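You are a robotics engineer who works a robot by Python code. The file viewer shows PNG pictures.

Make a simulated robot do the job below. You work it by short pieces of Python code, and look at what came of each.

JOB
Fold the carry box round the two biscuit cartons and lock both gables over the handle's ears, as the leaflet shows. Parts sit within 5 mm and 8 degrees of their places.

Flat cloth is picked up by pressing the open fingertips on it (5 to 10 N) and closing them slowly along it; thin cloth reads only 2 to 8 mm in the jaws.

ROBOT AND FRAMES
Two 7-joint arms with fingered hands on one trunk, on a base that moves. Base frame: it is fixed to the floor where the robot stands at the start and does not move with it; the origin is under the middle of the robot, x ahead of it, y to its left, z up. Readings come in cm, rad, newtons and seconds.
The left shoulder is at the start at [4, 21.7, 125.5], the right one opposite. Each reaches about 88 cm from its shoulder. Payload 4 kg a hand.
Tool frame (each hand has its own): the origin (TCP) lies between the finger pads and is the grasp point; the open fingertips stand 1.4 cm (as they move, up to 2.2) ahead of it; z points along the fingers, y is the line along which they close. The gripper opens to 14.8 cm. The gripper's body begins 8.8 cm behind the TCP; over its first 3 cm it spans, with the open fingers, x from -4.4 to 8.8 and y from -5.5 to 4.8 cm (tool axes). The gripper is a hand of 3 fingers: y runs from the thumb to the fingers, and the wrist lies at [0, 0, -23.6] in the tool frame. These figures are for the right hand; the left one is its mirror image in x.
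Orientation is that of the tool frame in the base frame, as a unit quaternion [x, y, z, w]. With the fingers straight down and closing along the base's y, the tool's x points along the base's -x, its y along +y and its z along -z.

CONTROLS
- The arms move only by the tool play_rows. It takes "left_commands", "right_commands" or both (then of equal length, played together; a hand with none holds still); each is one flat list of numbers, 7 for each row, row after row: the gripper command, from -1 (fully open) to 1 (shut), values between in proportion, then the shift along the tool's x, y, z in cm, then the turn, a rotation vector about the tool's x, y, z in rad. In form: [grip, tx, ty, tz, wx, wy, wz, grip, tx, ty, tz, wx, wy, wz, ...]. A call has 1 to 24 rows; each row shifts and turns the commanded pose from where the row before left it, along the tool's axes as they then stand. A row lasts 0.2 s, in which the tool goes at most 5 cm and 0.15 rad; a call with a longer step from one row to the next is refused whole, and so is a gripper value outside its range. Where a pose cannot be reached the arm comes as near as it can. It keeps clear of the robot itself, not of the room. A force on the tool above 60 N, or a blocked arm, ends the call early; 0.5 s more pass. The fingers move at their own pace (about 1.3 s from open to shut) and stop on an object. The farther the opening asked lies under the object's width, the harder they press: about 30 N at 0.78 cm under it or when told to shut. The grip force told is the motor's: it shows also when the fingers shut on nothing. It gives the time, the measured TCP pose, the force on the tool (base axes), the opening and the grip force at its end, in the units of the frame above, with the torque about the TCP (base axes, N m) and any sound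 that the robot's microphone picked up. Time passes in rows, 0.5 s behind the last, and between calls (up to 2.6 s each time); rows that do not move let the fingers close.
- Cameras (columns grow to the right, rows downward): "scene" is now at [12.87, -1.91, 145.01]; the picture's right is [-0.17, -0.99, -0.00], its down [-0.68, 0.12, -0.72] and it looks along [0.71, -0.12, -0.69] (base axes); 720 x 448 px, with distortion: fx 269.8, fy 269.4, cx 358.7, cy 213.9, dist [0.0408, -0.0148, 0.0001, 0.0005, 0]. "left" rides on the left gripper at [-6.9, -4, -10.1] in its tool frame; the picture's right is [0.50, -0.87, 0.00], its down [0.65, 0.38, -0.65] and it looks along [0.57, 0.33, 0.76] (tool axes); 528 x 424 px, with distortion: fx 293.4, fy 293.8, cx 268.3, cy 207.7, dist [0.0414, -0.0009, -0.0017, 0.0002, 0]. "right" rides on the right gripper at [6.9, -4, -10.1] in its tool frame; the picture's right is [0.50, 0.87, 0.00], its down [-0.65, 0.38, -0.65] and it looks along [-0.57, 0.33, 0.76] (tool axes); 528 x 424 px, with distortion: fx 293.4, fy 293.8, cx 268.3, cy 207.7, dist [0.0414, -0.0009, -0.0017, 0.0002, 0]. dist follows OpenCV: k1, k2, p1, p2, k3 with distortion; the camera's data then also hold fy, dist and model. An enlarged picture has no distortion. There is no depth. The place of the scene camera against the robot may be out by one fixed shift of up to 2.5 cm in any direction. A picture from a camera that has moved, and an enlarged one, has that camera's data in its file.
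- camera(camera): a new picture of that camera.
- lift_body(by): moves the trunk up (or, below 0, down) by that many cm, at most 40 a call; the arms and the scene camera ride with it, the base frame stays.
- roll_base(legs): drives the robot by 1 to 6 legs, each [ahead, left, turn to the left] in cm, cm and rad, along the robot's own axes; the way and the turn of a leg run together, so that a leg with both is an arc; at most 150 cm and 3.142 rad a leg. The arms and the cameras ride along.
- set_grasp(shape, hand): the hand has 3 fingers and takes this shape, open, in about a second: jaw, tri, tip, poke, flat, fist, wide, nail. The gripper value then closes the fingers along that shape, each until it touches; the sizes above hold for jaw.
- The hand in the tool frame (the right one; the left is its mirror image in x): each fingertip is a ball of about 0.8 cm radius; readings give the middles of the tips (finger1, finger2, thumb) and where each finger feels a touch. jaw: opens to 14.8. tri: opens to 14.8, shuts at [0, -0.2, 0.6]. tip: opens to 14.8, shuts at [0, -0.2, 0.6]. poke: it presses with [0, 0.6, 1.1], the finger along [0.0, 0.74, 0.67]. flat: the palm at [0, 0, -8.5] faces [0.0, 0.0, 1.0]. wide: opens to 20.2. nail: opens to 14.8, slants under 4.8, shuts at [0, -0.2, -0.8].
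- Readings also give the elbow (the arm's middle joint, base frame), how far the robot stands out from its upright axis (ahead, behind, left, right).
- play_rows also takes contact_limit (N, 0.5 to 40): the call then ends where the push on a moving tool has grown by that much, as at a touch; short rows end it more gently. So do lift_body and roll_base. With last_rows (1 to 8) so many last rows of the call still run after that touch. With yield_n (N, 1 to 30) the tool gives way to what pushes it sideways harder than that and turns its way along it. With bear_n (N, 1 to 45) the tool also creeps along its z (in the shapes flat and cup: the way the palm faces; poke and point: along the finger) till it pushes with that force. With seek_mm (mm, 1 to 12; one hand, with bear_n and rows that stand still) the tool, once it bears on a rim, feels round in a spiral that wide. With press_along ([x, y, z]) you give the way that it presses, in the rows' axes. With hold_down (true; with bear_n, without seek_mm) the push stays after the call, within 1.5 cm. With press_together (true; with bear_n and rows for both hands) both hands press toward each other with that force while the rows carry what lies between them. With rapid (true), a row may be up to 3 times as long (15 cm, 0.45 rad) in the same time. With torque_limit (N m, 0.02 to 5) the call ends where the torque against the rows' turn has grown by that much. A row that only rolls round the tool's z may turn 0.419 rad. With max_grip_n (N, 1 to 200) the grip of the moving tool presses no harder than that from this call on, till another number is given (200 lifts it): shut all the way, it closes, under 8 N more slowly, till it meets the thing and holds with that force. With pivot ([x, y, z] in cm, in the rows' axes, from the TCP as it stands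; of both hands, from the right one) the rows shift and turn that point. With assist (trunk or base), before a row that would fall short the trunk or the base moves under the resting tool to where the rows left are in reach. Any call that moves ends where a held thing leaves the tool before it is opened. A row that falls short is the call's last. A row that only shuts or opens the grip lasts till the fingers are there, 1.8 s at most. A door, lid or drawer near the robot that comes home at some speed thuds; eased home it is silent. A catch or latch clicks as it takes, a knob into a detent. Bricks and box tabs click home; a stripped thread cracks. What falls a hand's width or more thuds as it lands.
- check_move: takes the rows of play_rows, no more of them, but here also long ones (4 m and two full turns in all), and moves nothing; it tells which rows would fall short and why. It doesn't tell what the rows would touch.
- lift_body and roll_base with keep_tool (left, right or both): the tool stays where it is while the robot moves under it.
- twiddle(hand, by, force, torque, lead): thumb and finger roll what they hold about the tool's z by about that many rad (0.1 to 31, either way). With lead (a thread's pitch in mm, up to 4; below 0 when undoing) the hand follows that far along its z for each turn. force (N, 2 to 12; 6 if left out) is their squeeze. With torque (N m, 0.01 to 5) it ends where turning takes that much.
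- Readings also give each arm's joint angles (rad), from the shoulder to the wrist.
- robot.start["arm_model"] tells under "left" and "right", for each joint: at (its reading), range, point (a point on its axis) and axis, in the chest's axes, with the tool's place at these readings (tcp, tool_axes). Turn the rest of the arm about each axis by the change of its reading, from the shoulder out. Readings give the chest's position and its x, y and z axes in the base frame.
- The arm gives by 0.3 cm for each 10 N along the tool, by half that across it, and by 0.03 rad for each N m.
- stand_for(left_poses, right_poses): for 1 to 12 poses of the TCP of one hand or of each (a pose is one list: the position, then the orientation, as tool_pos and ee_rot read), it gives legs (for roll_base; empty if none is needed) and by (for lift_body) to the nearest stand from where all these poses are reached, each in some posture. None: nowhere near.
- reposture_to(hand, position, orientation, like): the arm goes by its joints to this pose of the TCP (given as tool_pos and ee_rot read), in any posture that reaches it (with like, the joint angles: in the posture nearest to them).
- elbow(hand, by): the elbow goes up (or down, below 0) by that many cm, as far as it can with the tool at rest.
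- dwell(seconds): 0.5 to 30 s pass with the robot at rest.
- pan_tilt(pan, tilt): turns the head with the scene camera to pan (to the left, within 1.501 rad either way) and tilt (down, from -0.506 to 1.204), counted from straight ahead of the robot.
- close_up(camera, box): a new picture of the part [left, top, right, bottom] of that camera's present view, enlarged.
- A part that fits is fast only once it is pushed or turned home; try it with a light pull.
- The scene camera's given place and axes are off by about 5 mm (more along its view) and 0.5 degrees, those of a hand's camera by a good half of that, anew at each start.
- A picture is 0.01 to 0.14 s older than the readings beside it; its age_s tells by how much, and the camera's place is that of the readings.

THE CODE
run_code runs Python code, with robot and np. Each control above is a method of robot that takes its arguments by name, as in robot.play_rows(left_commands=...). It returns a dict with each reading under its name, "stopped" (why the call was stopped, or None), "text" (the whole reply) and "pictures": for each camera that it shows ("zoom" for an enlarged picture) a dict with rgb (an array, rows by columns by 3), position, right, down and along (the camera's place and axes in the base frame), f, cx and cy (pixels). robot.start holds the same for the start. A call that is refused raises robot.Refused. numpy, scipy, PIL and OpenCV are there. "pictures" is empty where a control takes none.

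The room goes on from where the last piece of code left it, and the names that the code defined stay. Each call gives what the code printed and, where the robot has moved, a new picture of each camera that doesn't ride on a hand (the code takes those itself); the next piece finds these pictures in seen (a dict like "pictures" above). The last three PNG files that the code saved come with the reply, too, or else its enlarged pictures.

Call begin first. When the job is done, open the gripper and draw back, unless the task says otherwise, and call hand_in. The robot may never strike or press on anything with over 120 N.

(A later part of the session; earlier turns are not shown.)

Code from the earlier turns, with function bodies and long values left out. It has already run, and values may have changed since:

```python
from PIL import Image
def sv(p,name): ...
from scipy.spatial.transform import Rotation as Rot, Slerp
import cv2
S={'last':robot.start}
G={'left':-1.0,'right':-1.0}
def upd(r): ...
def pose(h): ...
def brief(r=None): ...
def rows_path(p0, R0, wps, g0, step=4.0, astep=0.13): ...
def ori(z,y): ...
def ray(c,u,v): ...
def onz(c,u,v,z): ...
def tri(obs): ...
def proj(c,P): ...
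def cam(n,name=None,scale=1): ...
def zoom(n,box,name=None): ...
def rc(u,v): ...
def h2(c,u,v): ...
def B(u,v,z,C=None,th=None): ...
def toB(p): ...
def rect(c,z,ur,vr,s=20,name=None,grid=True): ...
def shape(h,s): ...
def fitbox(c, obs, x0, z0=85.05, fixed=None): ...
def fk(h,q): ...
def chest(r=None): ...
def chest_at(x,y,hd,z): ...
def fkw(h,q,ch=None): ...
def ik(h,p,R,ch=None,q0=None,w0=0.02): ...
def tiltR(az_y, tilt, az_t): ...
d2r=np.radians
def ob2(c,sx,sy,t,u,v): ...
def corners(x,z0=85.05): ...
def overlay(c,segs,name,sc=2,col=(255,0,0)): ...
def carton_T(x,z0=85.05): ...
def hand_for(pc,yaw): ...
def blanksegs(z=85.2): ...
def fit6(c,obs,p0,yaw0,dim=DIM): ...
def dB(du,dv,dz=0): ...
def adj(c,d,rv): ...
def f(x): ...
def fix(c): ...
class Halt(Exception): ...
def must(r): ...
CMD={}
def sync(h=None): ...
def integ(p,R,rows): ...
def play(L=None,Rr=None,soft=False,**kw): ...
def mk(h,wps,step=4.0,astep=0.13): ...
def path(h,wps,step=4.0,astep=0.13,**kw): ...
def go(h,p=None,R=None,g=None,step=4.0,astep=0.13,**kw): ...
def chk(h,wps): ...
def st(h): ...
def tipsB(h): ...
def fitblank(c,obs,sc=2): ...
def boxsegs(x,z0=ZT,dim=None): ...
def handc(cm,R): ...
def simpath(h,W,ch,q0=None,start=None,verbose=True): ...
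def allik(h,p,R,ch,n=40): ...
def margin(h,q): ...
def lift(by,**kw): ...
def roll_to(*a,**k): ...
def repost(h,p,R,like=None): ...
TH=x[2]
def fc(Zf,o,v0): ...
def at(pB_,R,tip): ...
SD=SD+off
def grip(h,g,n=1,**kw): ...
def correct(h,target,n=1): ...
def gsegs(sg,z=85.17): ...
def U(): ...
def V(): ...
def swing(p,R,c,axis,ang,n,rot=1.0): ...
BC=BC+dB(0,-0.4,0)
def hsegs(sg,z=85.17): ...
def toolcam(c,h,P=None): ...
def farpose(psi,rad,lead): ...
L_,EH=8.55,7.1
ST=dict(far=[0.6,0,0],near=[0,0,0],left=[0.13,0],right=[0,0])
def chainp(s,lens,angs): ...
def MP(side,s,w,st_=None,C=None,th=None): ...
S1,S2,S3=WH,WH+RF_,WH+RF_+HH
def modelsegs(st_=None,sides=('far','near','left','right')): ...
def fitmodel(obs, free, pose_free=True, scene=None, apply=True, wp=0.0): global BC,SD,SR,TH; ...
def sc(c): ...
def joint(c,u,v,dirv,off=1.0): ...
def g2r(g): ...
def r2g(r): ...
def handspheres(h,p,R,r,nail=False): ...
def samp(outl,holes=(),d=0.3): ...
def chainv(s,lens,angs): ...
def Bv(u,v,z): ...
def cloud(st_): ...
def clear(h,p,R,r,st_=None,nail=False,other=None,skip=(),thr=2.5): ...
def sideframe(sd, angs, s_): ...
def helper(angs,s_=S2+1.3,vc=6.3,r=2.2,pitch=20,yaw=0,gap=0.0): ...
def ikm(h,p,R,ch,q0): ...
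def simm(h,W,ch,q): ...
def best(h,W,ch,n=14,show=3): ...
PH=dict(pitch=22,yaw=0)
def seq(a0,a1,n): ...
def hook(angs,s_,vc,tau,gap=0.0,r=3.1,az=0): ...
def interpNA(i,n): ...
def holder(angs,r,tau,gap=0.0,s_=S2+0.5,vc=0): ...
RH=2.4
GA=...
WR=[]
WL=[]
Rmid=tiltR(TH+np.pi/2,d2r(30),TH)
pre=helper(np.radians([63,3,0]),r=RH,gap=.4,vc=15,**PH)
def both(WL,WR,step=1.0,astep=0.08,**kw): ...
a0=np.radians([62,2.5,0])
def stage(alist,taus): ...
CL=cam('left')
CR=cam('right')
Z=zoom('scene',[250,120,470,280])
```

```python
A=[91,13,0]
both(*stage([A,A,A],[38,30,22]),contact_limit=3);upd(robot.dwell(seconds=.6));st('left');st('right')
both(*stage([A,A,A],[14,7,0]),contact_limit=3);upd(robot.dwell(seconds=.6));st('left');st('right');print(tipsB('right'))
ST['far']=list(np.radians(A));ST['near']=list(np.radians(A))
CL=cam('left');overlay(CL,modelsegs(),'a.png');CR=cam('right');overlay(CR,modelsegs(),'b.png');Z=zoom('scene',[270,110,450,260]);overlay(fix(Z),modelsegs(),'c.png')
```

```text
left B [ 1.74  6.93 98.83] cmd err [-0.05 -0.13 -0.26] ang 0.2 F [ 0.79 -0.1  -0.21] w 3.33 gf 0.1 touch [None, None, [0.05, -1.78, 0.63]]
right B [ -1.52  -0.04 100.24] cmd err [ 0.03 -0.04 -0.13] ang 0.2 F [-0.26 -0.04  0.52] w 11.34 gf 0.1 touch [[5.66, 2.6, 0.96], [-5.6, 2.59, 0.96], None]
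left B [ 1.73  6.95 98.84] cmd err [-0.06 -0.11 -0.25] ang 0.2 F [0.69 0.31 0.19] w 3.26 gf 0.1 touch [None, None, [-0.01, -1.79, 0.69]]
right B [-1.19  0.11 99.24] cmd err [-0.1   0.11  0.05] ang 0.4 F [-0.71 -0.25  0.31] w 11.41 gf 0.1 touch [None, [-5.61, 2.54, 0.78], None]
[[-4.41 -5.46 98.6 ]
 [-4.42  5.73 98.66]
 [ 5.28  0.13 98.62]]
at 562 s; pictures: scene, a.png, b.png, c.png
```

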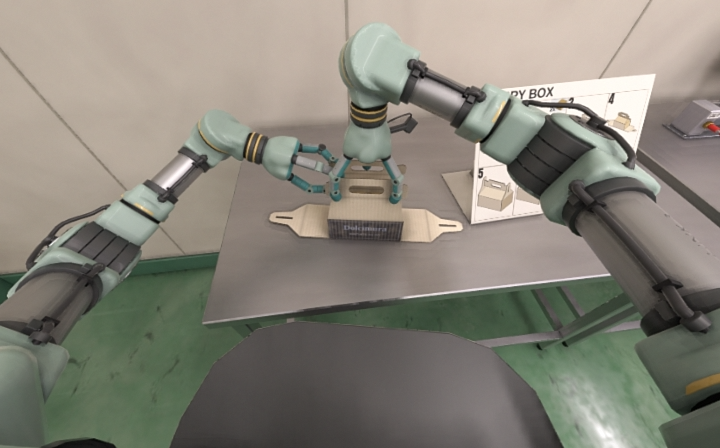

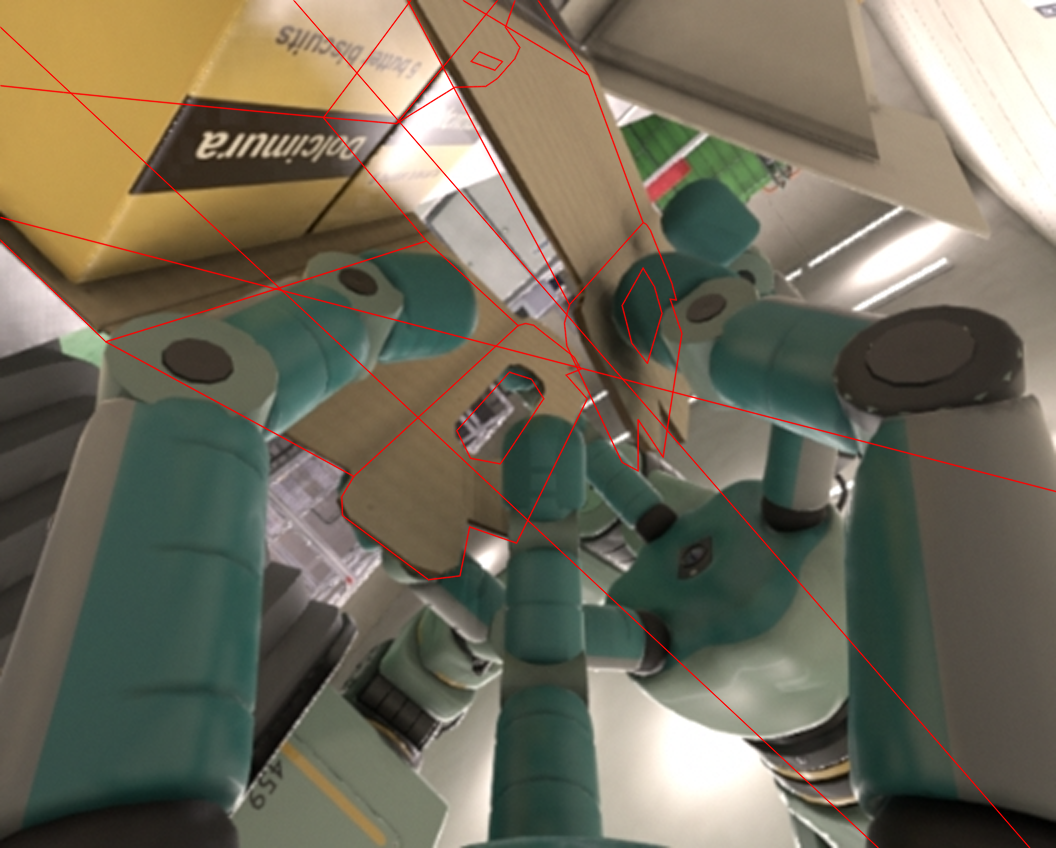

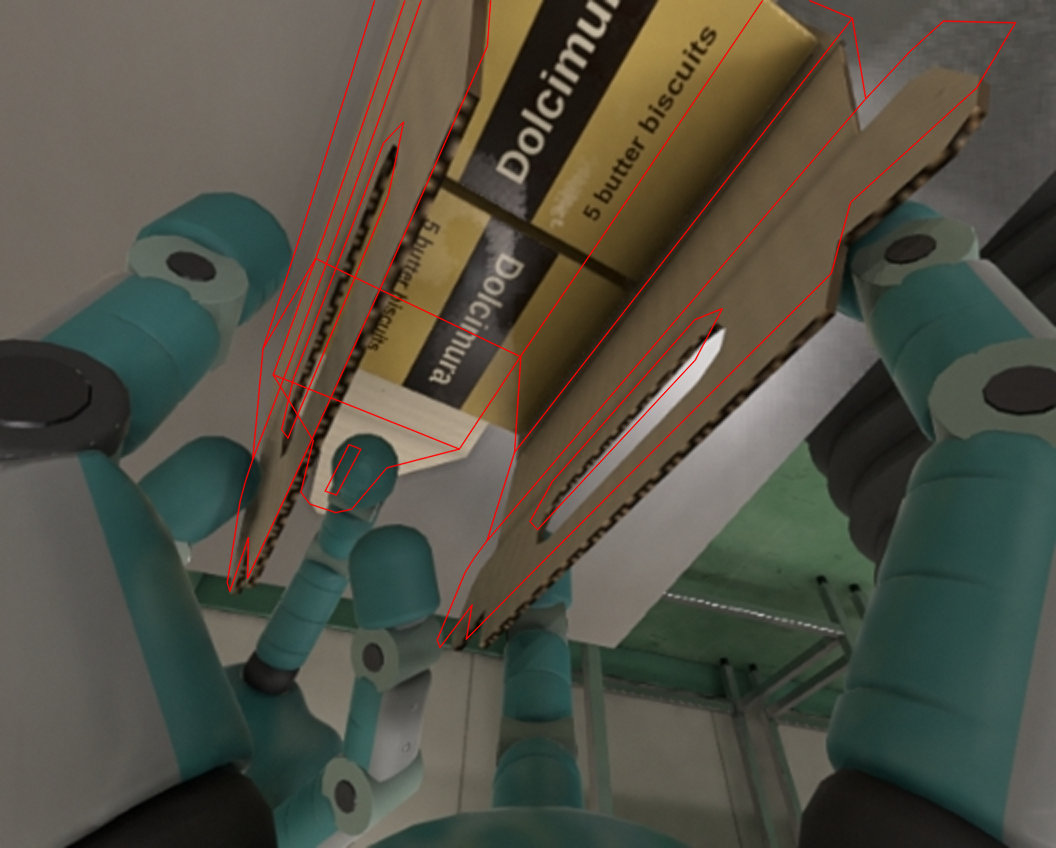

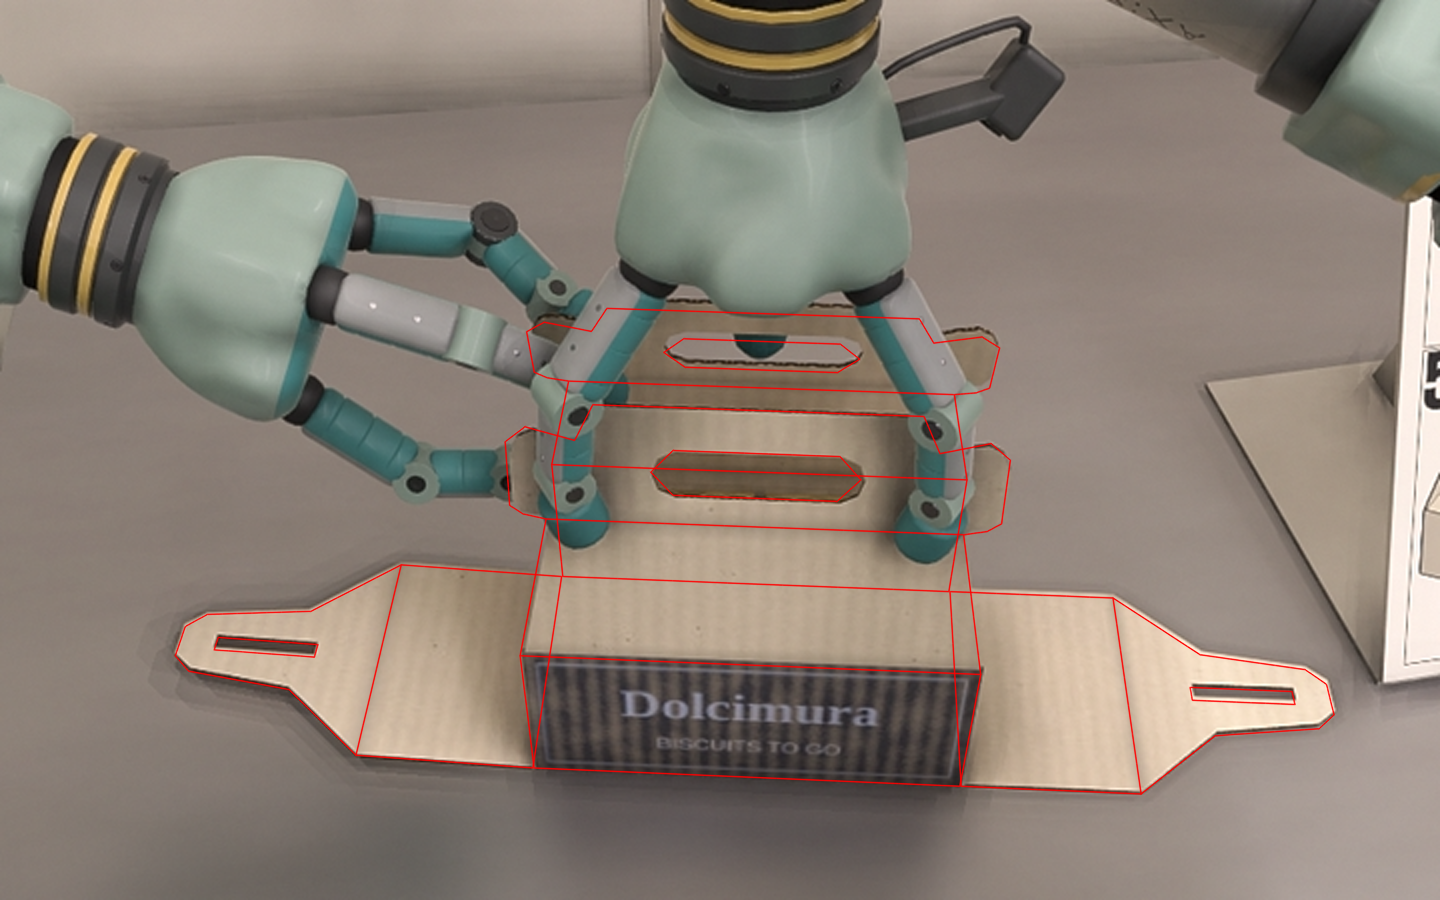

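```python
RV=tiltR(TH+np.pi,0,0)
def pinchpose(ball,zb,du=0,vc=0): 
    r=ball/0.75;return (B(-r/4+du,vc,zb+0.6),RV,r2g(r))
p,R,g=pinchpose(4.42,98.45);go('right',p,R,g=g,step=0.2,max_grip_n=25);grip('right',g,2);st('right');print(tipsB('right'))
go('left',*helper(np.radians(A),r=RH,gap=0.85,**PH),step=0.3);upd(robot.dwell(seconds=.6));st('left');st('right')
go('left',*helper(np.radians(A),r=RH,gap=0.85,vc=15,**PH),step=1.2,contact_limit=2.5);st('left');st('right')
CL=cam('left');overlay(CL,modelsegs(),'a.png')
```

```text
right B [-1.61 -0.06 99.1 ] cmd err [-0.14 -0.06  0.05] ang 0.3 F [ 0.32 -0.67  0.19] w 5.14 gf 4.4 touch [[1.97, 0.94, 1.14], [-2.17, 0.93, 1.24], [-0.01, -3.02, 0.69]]
[[-2.99 -1.95 98.9 ]
 [-2.99  1.88 98.76]
 [ 1.88 -0.03 98.54]]
left B [ 2.43  6.87 99.08] cmd err [-0.18 -0.19 -0.21] ang 0.3 F [-4.04  0.64  0.2 ] w 3.52 gf 0.0 touch [[-2.07, 0.51, 0.57], [2.18, 0.53, 0.48], None]
right B [-1.43  0.05 99.21] cmd err [0.04 0.05 0.16] ang 0.4 F [ 3.5  -0.82  3.76] w 5.89 gf 0.4 touch [[3.16, 1.41, 1.44], None, [-0.03, -3.5, 0.78]]
left B [ 2.63 15.73 99.18] cmd err [ 0.01 -0.03 -0.11] ang 0.2 F [-1.1  0.4  0.6] w 3.48 gf 0.0 touch None
right B [-1.53  0.01 99.11] cmd err [-0.06  0.01  0.06] ang 0.3 F [0.8 0.9 1.4] w 5.62 gf 0.7 touch [[3.1, 1.52, 1.39], None, [0.06, -3.13, 0.87]]
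at 571 s; pictures: scene, a.png
```

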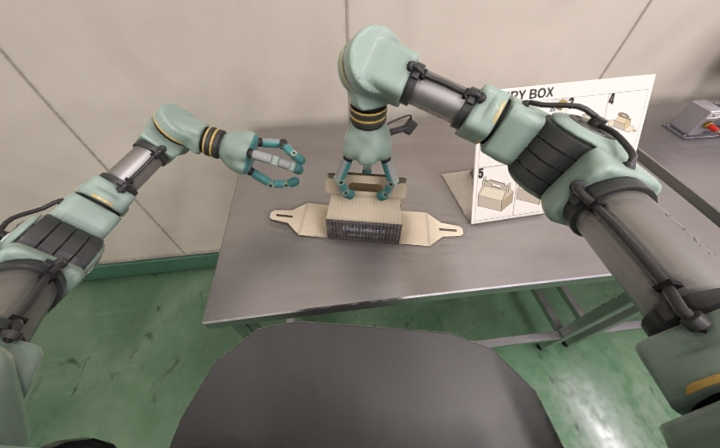

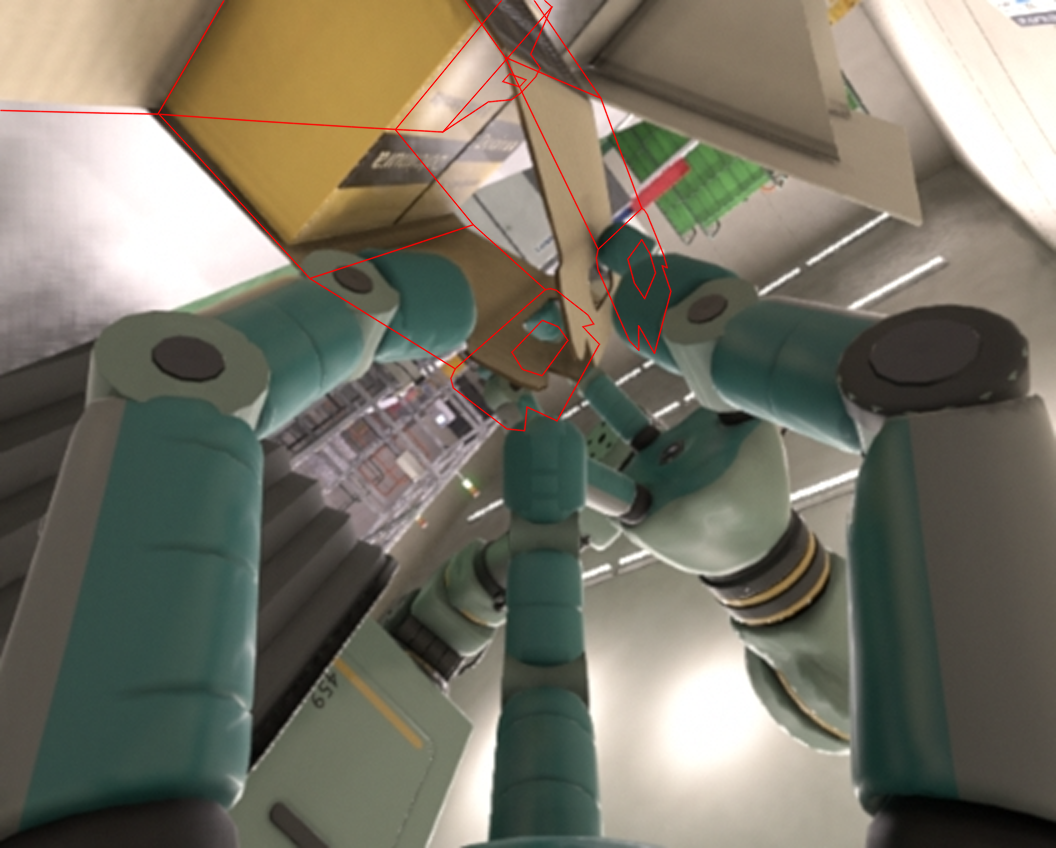

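```python
upd(robot.dwell(seconds=1));st('right');print(tipsB('right'),S['last']['right_fingertips'])
CLz=zoom('left',[200,60,380,230]);Image.fromarray(CLz['rgb']).resize((CLz['rgb'].shape[1]*2,CLz['rgb'].shape[0]*2),Image.LANCZOS).save('a.png')
CR=cam('right','b.png',2);Z=zoom('scene',[300,150,430,250]);Image.fromarray(Z['rgb']).resize((1440,900),Image.LANCZOS).save('c.png')
```

```text
right B [-1.53  0.01 99.11] cmd err [-0.06  0.01  0.06] ang 0.3 F [0.25 0.93 1.59] w 5.62 gf 1.2 touch [[3.07, 1.45, 1.5], None, [0.02, -3.08, 0.9]]
[[-3.4  -2.99 98.46]
 [-3.27  3.11 98.6 ]
 [ 2.19 -0.04 98.49]] [[2.99, 1.88, 0.66], [-3.11, 1.73, 0.49], [0.06, -3.72, 0.63]]
at 572 s; pictures: scene, a.png, b.png, c.png
```

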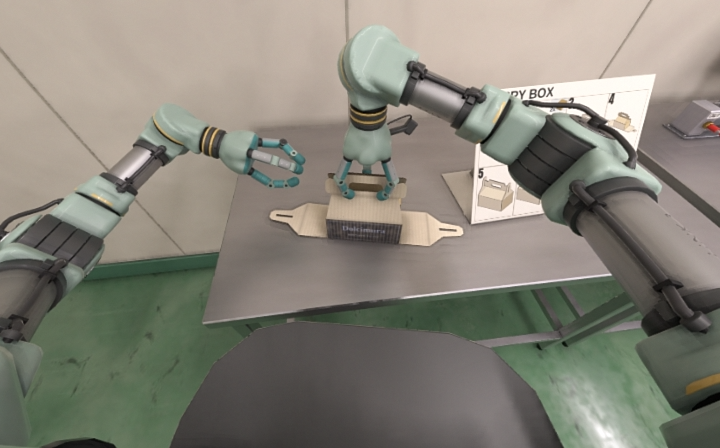

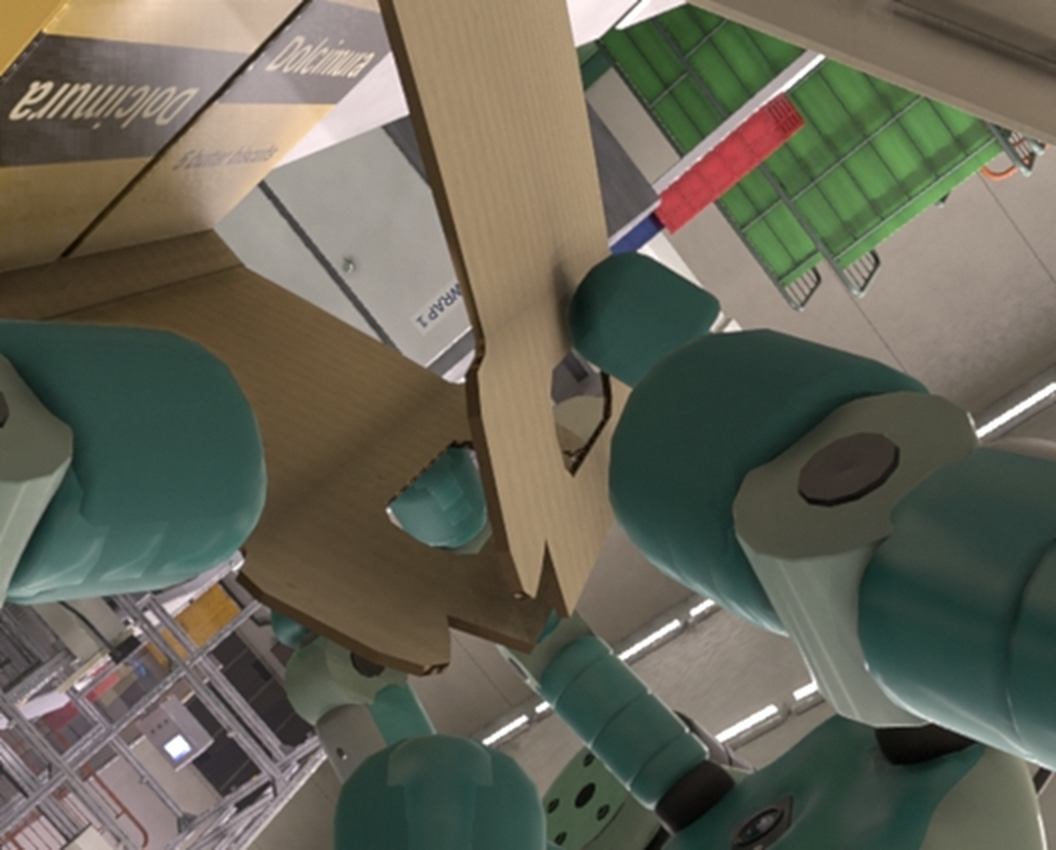

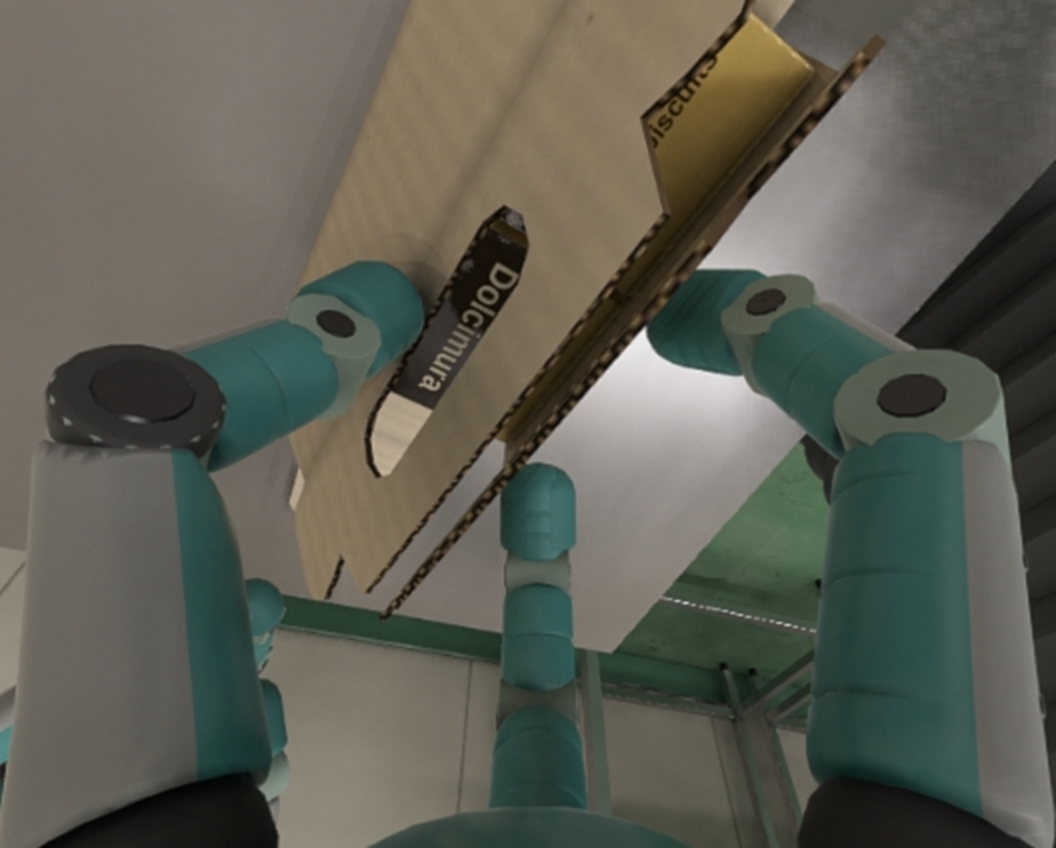

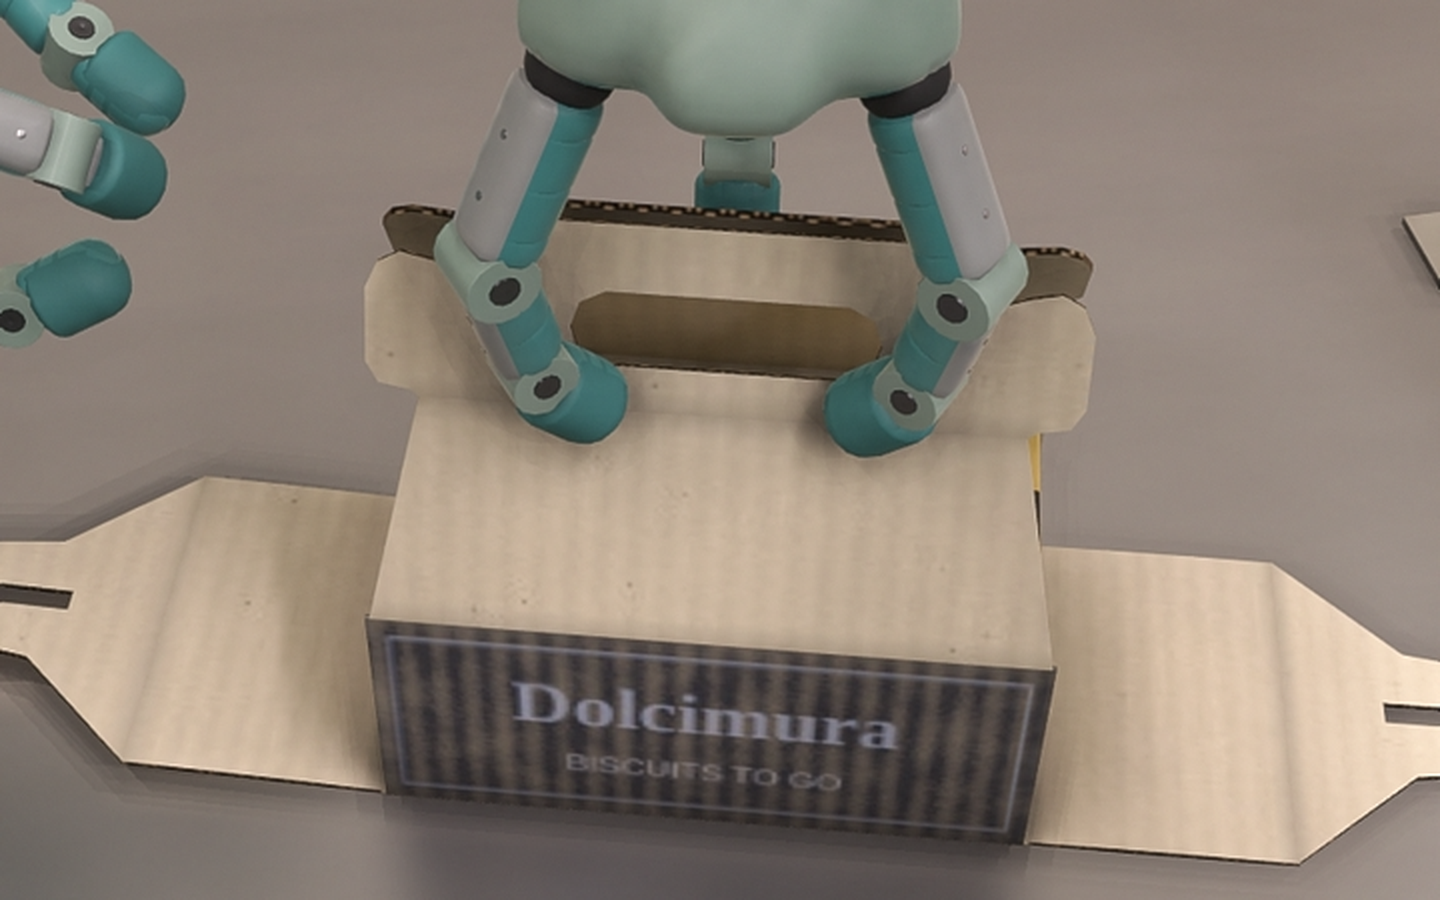

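```python
Zs=sc(Z)
obs=[(Zs,'near',0,8.5,386,793),(Zs,'near',0,-8.5,1027,844),(Zs,'near',S1,8.45,368,616),(Zs,'near',S1,-8.45,1055,668),(Zs,'left',EH,-5.16,124,762),(Zs,'left',EH,5.16,207,477),(Zs,'right',EH,-5.16,1299,862),(Zs,'right',EH,5.16,1271,563),(Zs,'near',S2,7.21,416,396),(Zs,'near',S2,-7.21,1027,434),(Zs,'near',S2+3.6,7.75,385,254),(Zs,'far',S2+3.6,7.75,400,208),(Zs,'far',S2+3.6,-7.75,1073,249),
(CLz,'far',S3,5.45,568,616),(CLz,'near',S3,5.45,529,651),(CLz,'far',S2,7.21,480,340),(CLz,'near',S2,7.21,243,553),(CLz,'near',S1,-8.45,243,265),(CLz,'far',S2+3.15,6.1,547,541),(CLz,'near',S2+3.15,6.1,449,620)]
ST['far']=list(np.radians([91,27,0]));ST['near']=list(np.radians([91,27,0]))
s=fitmodel(obs,[('far',0),('far',1),('far',2),('near',0),('near',1),('near',2),('left',0)])
print(np.round(s.fun[:2*len(obs)],1))
print(tipsB('right'),toB(MP('far',S2,0)),toB(MP('near',S2,0)))
overlay(fix(Z),modelsegs(),'c.png');overlay(CLz,modelsegs(),'a.png')
```

```text
dpose [-0.41  0.09] -2.12 TH -10.14 {'far': [87.9, 30.7, -2.0], 'near': [92.8, 23.1, -0.6], 'left': [4.9, 0.0], 'right': [0.0, 0.0]} res 4.3 
[ 0.6  0.6 -0.9 -1.2 -0.4  1.9  0.5  0.1 -1.2 -0.2 -2.1  0.6  0.1 -0.  -0.2  0.5  0.4 -1.   1.3 -0.2  4.  -4.3  2.3 -1.8 -2.8 -2.3 -0.5 -0.8  2.3  0.4  0.3
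  0.4  0.7 -0.  -1.2  3.1 -2.4  0.3 -0.4  2.7]
[[-2.88 -3.19 98.46]
 [-2.97  2.91 98.6 ]
 [ 2.6  -0.04 98.49]] [ 2.56 -0.   97.39] [-2.21 -0.   97.51]
at 572 s; pictures: c.png, a.png
```

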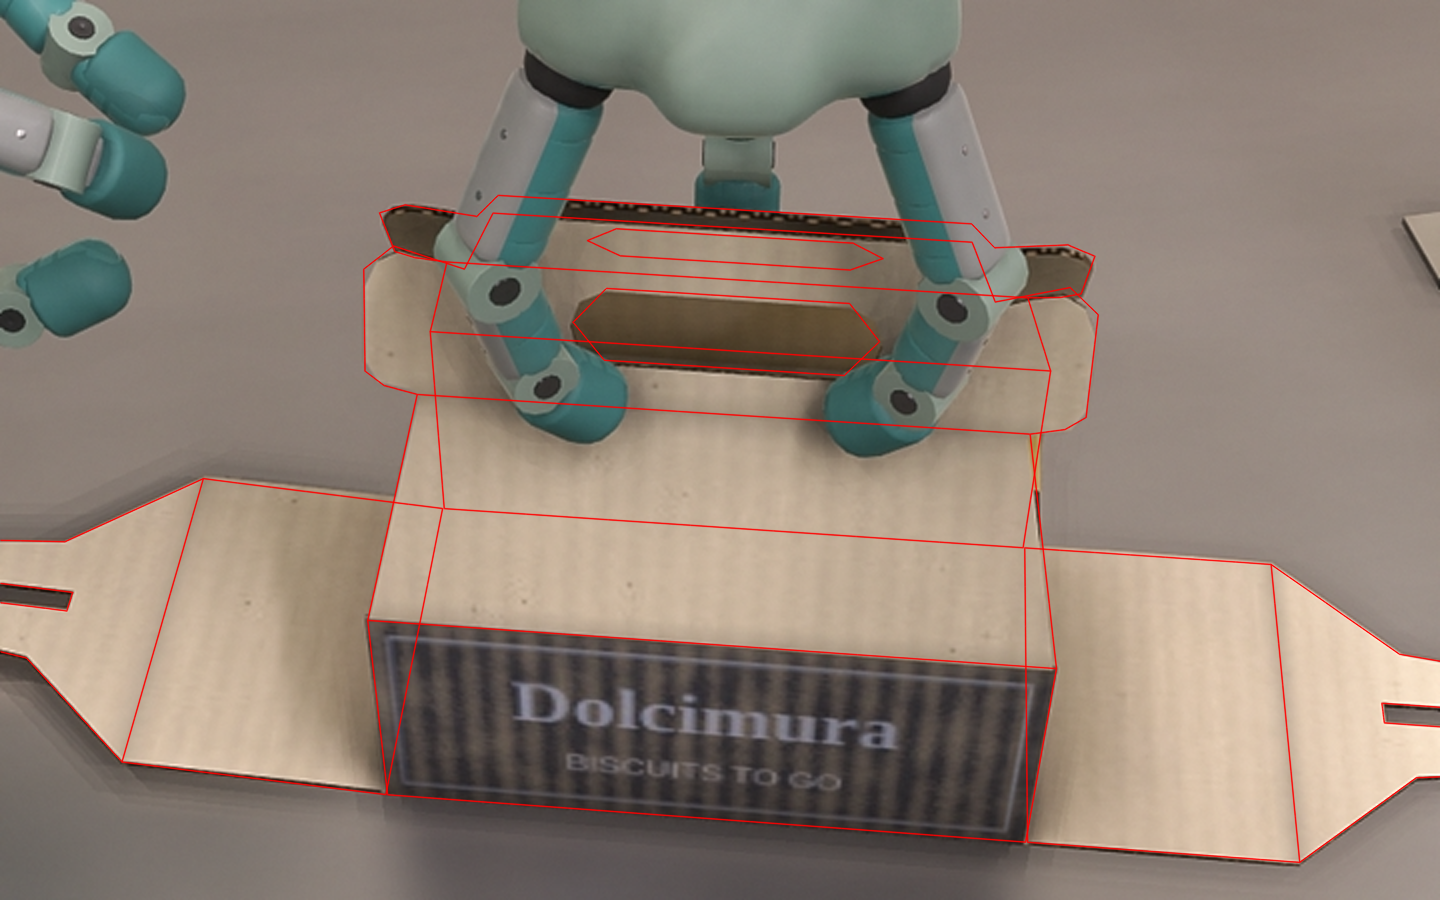

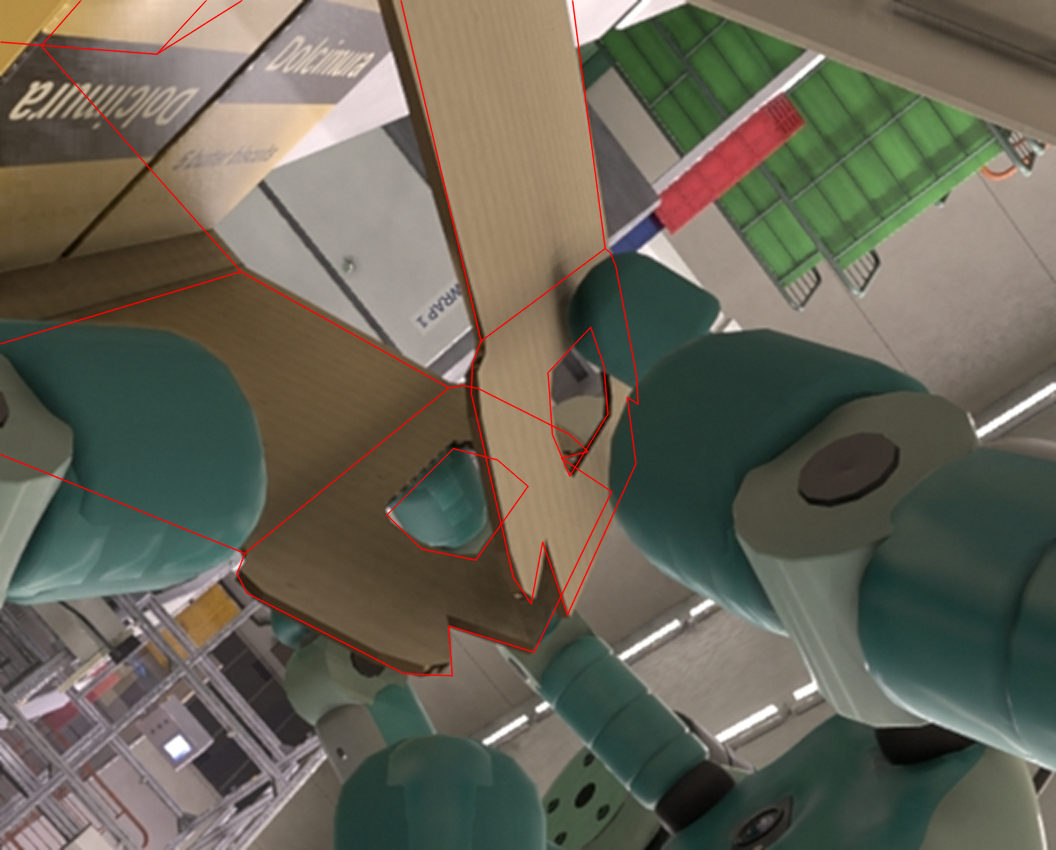

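```python
BC=BC+dB(-0.25,0,0);SD=SD+dB(-0.25,0,0)
RV=tiltR(TH+np.pi,0,0)
p0=CMD['right'][0]
go('right',p0+dB(0,0.05,-0.4),RV,step=0.2,astep=0.01)
for i in range(3):
    go('right',CMD['right'][0]+dB(0.03,0,-0.6),step=0.2,contact_limit=8);upd(robot.dwell(seconds=.6));st('right');print(tipsB('right').ravel())
CLz=zoom('left',[180,20,380,220]);Image.fromarray(CLz['rgb']).resize((CLz['rgb'].shape[1]*2,CLz['rgb'].shape[0]*2),Image.LANCZOS).save('a.png')
CR=cam('right','b.png',2);Z=zoom('scene',[300,150,430,250]);Image.fromarray(Z['rgb']).resize((1440,900),Image.LANCZOS).save('c.png')
```

```text
right B [-0.68 -0.08 98.3 ] cmd err [0.1  0.   0.25] ang 0.5 F [ 1.58 -1.36  7.94] w 5.58 gf 0.2 touch [[3.14, 1.07, 1.43], None, [0.01, -2.95, 0.85]]
[-2.27 -3.04 97.77 -2.41  3.03 97.78  2.88 -0.12 97.67]
right B [-0.62 -0.08 97.75] cmd err [0.13 0.   0.3 ] ang 0.5 F [ 1.14 -0.22  7.65] w 5.61 gf 0.8 touch [[3.2, 1.23, 1.42], None, [0.05, -3.18, 0.82]]
[-2.3  -3.06 97.22 -2.35  3.03 97.23  2.94 -0.11 97.13]
right B [-0.74 -0.1  97.18] cmd err [-0.02 -0.02  0.33] ang 0.6 F [ 0.93 -0.27  8.45] w 5.67 gf 0.3 touch [[3.23, 1.44, 1.43], [-3.23, 1.49, 1.56], [0.06, -3.22, 0.91]]
[-2.59 -3.1  96.7  -2.63  3.   96.71  2.97 -0.07 96.64]
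at 579 s; pictures: scene, a.png, b.png, c.png
```

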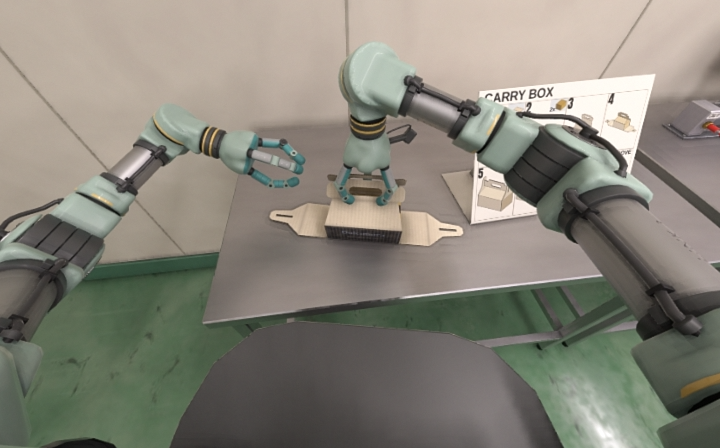

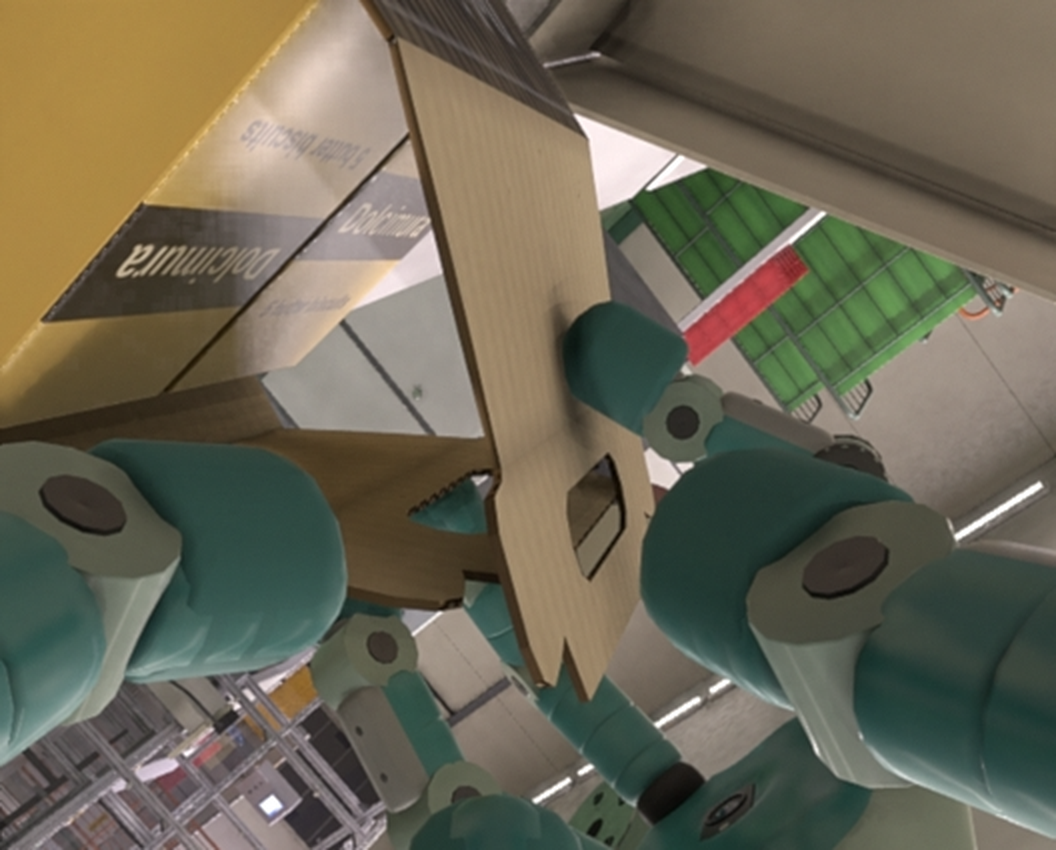

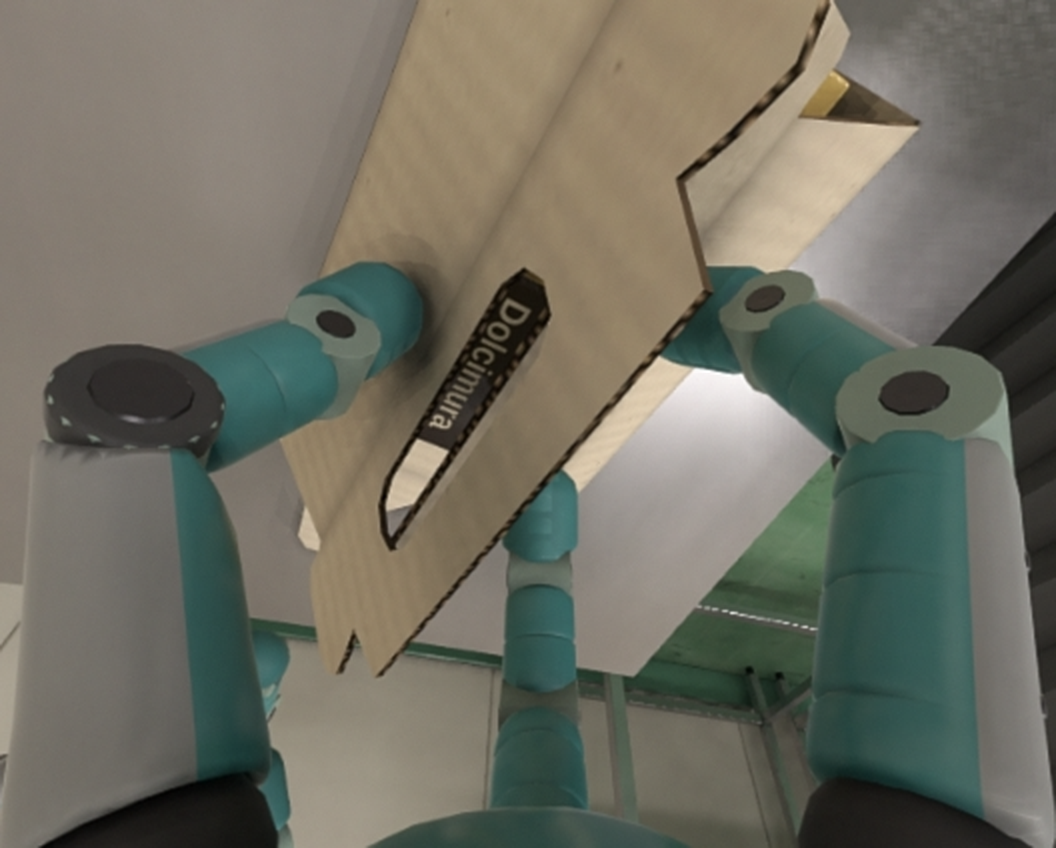

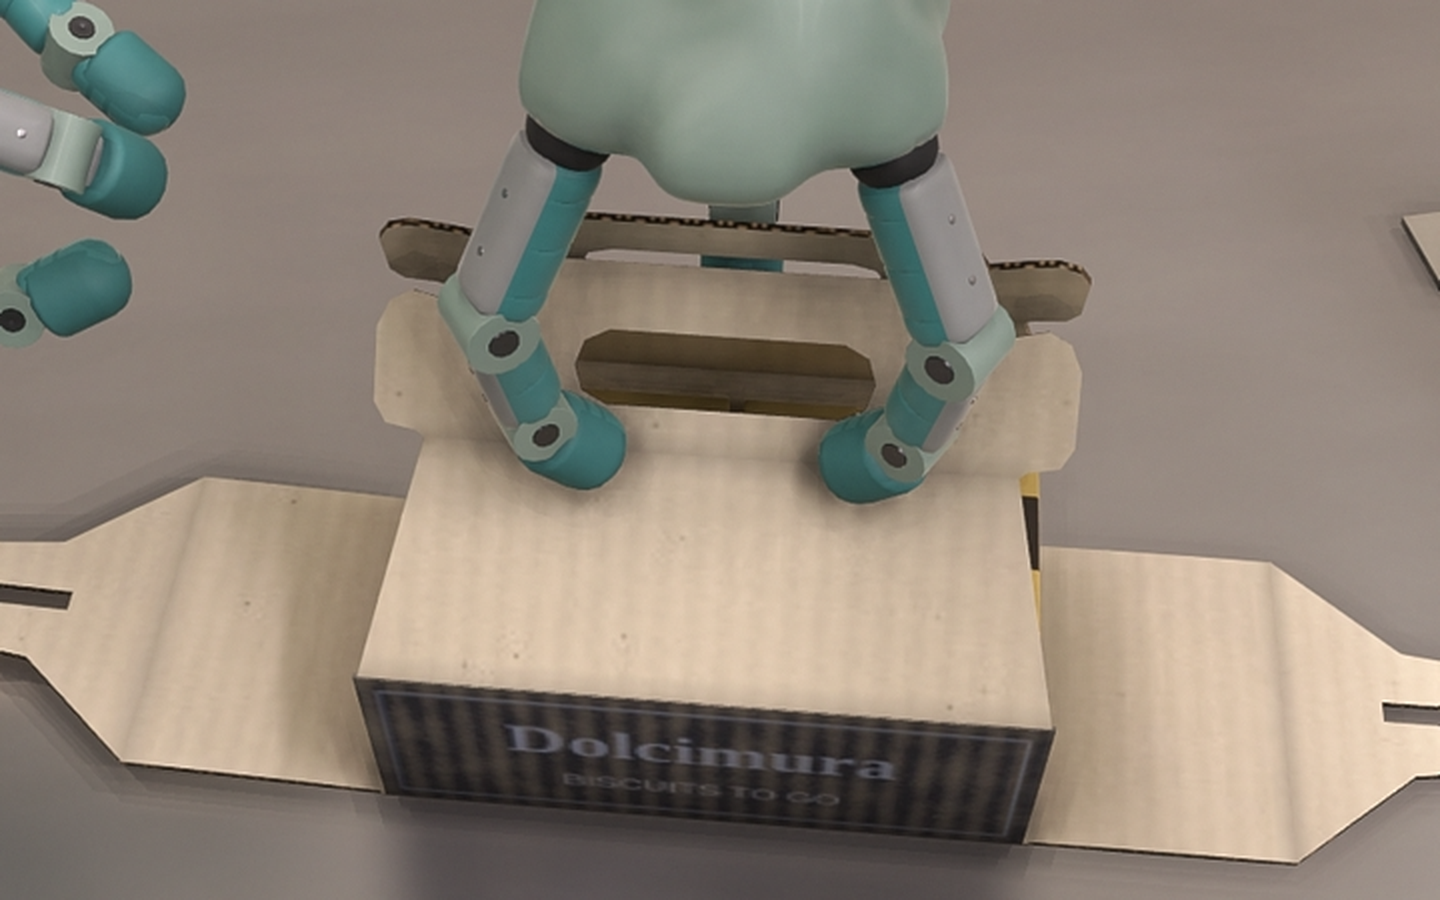

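```python
Zs=sc(Z)
obs=[(Zs,'near',0,8.5,385,793),(Zs,'near',0,-8.5,1027,844),(Zs,'near',S1,8.45,356,677),(Zs,'near',S1,-8.45,1054,730),(Zs,'left',EH,-5.16,123,762),(Zs,'left',EH,5.16,206,477),(Zs,'right',EH,-5.16,1297,862),(Zs,'right',EH,5.16,1270,563),(Zs,'near',S2,7.21,422,437),(Zs,'near',S2,-7.21,1019,475),(Zs,'near',S2+3.6,7.75,400,295),(Zs,'far',S2+3.6,7.75,398,220),(Zs,'far',S2+3.6,-7.75,1072,264),(Zs,'near',S2+3.6,-7.75,1056,334),
(CLz,'far',S3,5.45,588,700),(CLz,'far',S2,7.21,495,470),(CLz,'far',S1,8.45,394,40),(CLz,'far',S1,-8.45,585,137),(CLz,'far',S2+3.15,6.1,566,638),(CLz,'near',S2+3.15,6.1,465,574),(CLz,'near',S1,-8.45,284,428)]
ST['far']=list(np.radians([88,37,0]));ST['near']=list(np.radians([80,50,0]))
s=fitmodel(obs,[('far',0),('far',1),('far',2),('near',0),('near',1),('near',2)],pose_free=False)
def profile(name='a.png',extra=None,hands=('right',)):
    im=np.full((800,900,3),255,np.uint8);k=40
    f=lambda u,z:(int(450+u*k),int(760-(z-85)*k))
    cv2.rectangle(im,f(-4.87,85.2),f(4.87,90.85),(240,200,60),-1)
    for sd in('far','near'):
        Q=[toB(MP(sd,s_,0)) for s_ in(0,S1,S2,S2+1.15,S2+2.9,S3)]
        for i,(a,b) in enumerate(zip(Q[:-1],Q[1:])): cv2.line(im,f(a[0],a[2]),f(b[0],b[2]),(150,100,40) if i!=3 else (220,190,150),7)
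        cv2.circle(im,f(Q[2][0],Q[2][2]),5,(255,0,0),-1)
    for h in hands:
        for t in tipsB(h): cv2.circle(im,f(t[0],t[2]),int(.8*k),(0,120,120),2)
    Image.fromarray(im).save(name)
profile('b.png');overlay(CLz,modelsegs(),'a.png')
for sd in('far','near'): print(sd,[toB(MP(sd,s_,0))[[0,2]] for s_ in(S1,S2,S3)])
```

```text
dpose [ 0. -0.] -0.0 TH -10.14 {'far': [89.4, 31.6, -7.2], 'near': [79.1, 65.7, -21.0], 'left': [4.9, 0.0], 'right': [0.0, 0.0]} res 5.6 
far [array([ 5.24, 92.13]), array([ 2.15, 97.26]), array([  0.33, 101.4 ])]
near [array([-6.48, 92.  ]), array([-1.58, 95.45]), array([ 0.94, 99.21])]
at 579 s; pictures: b.png, a.png
```

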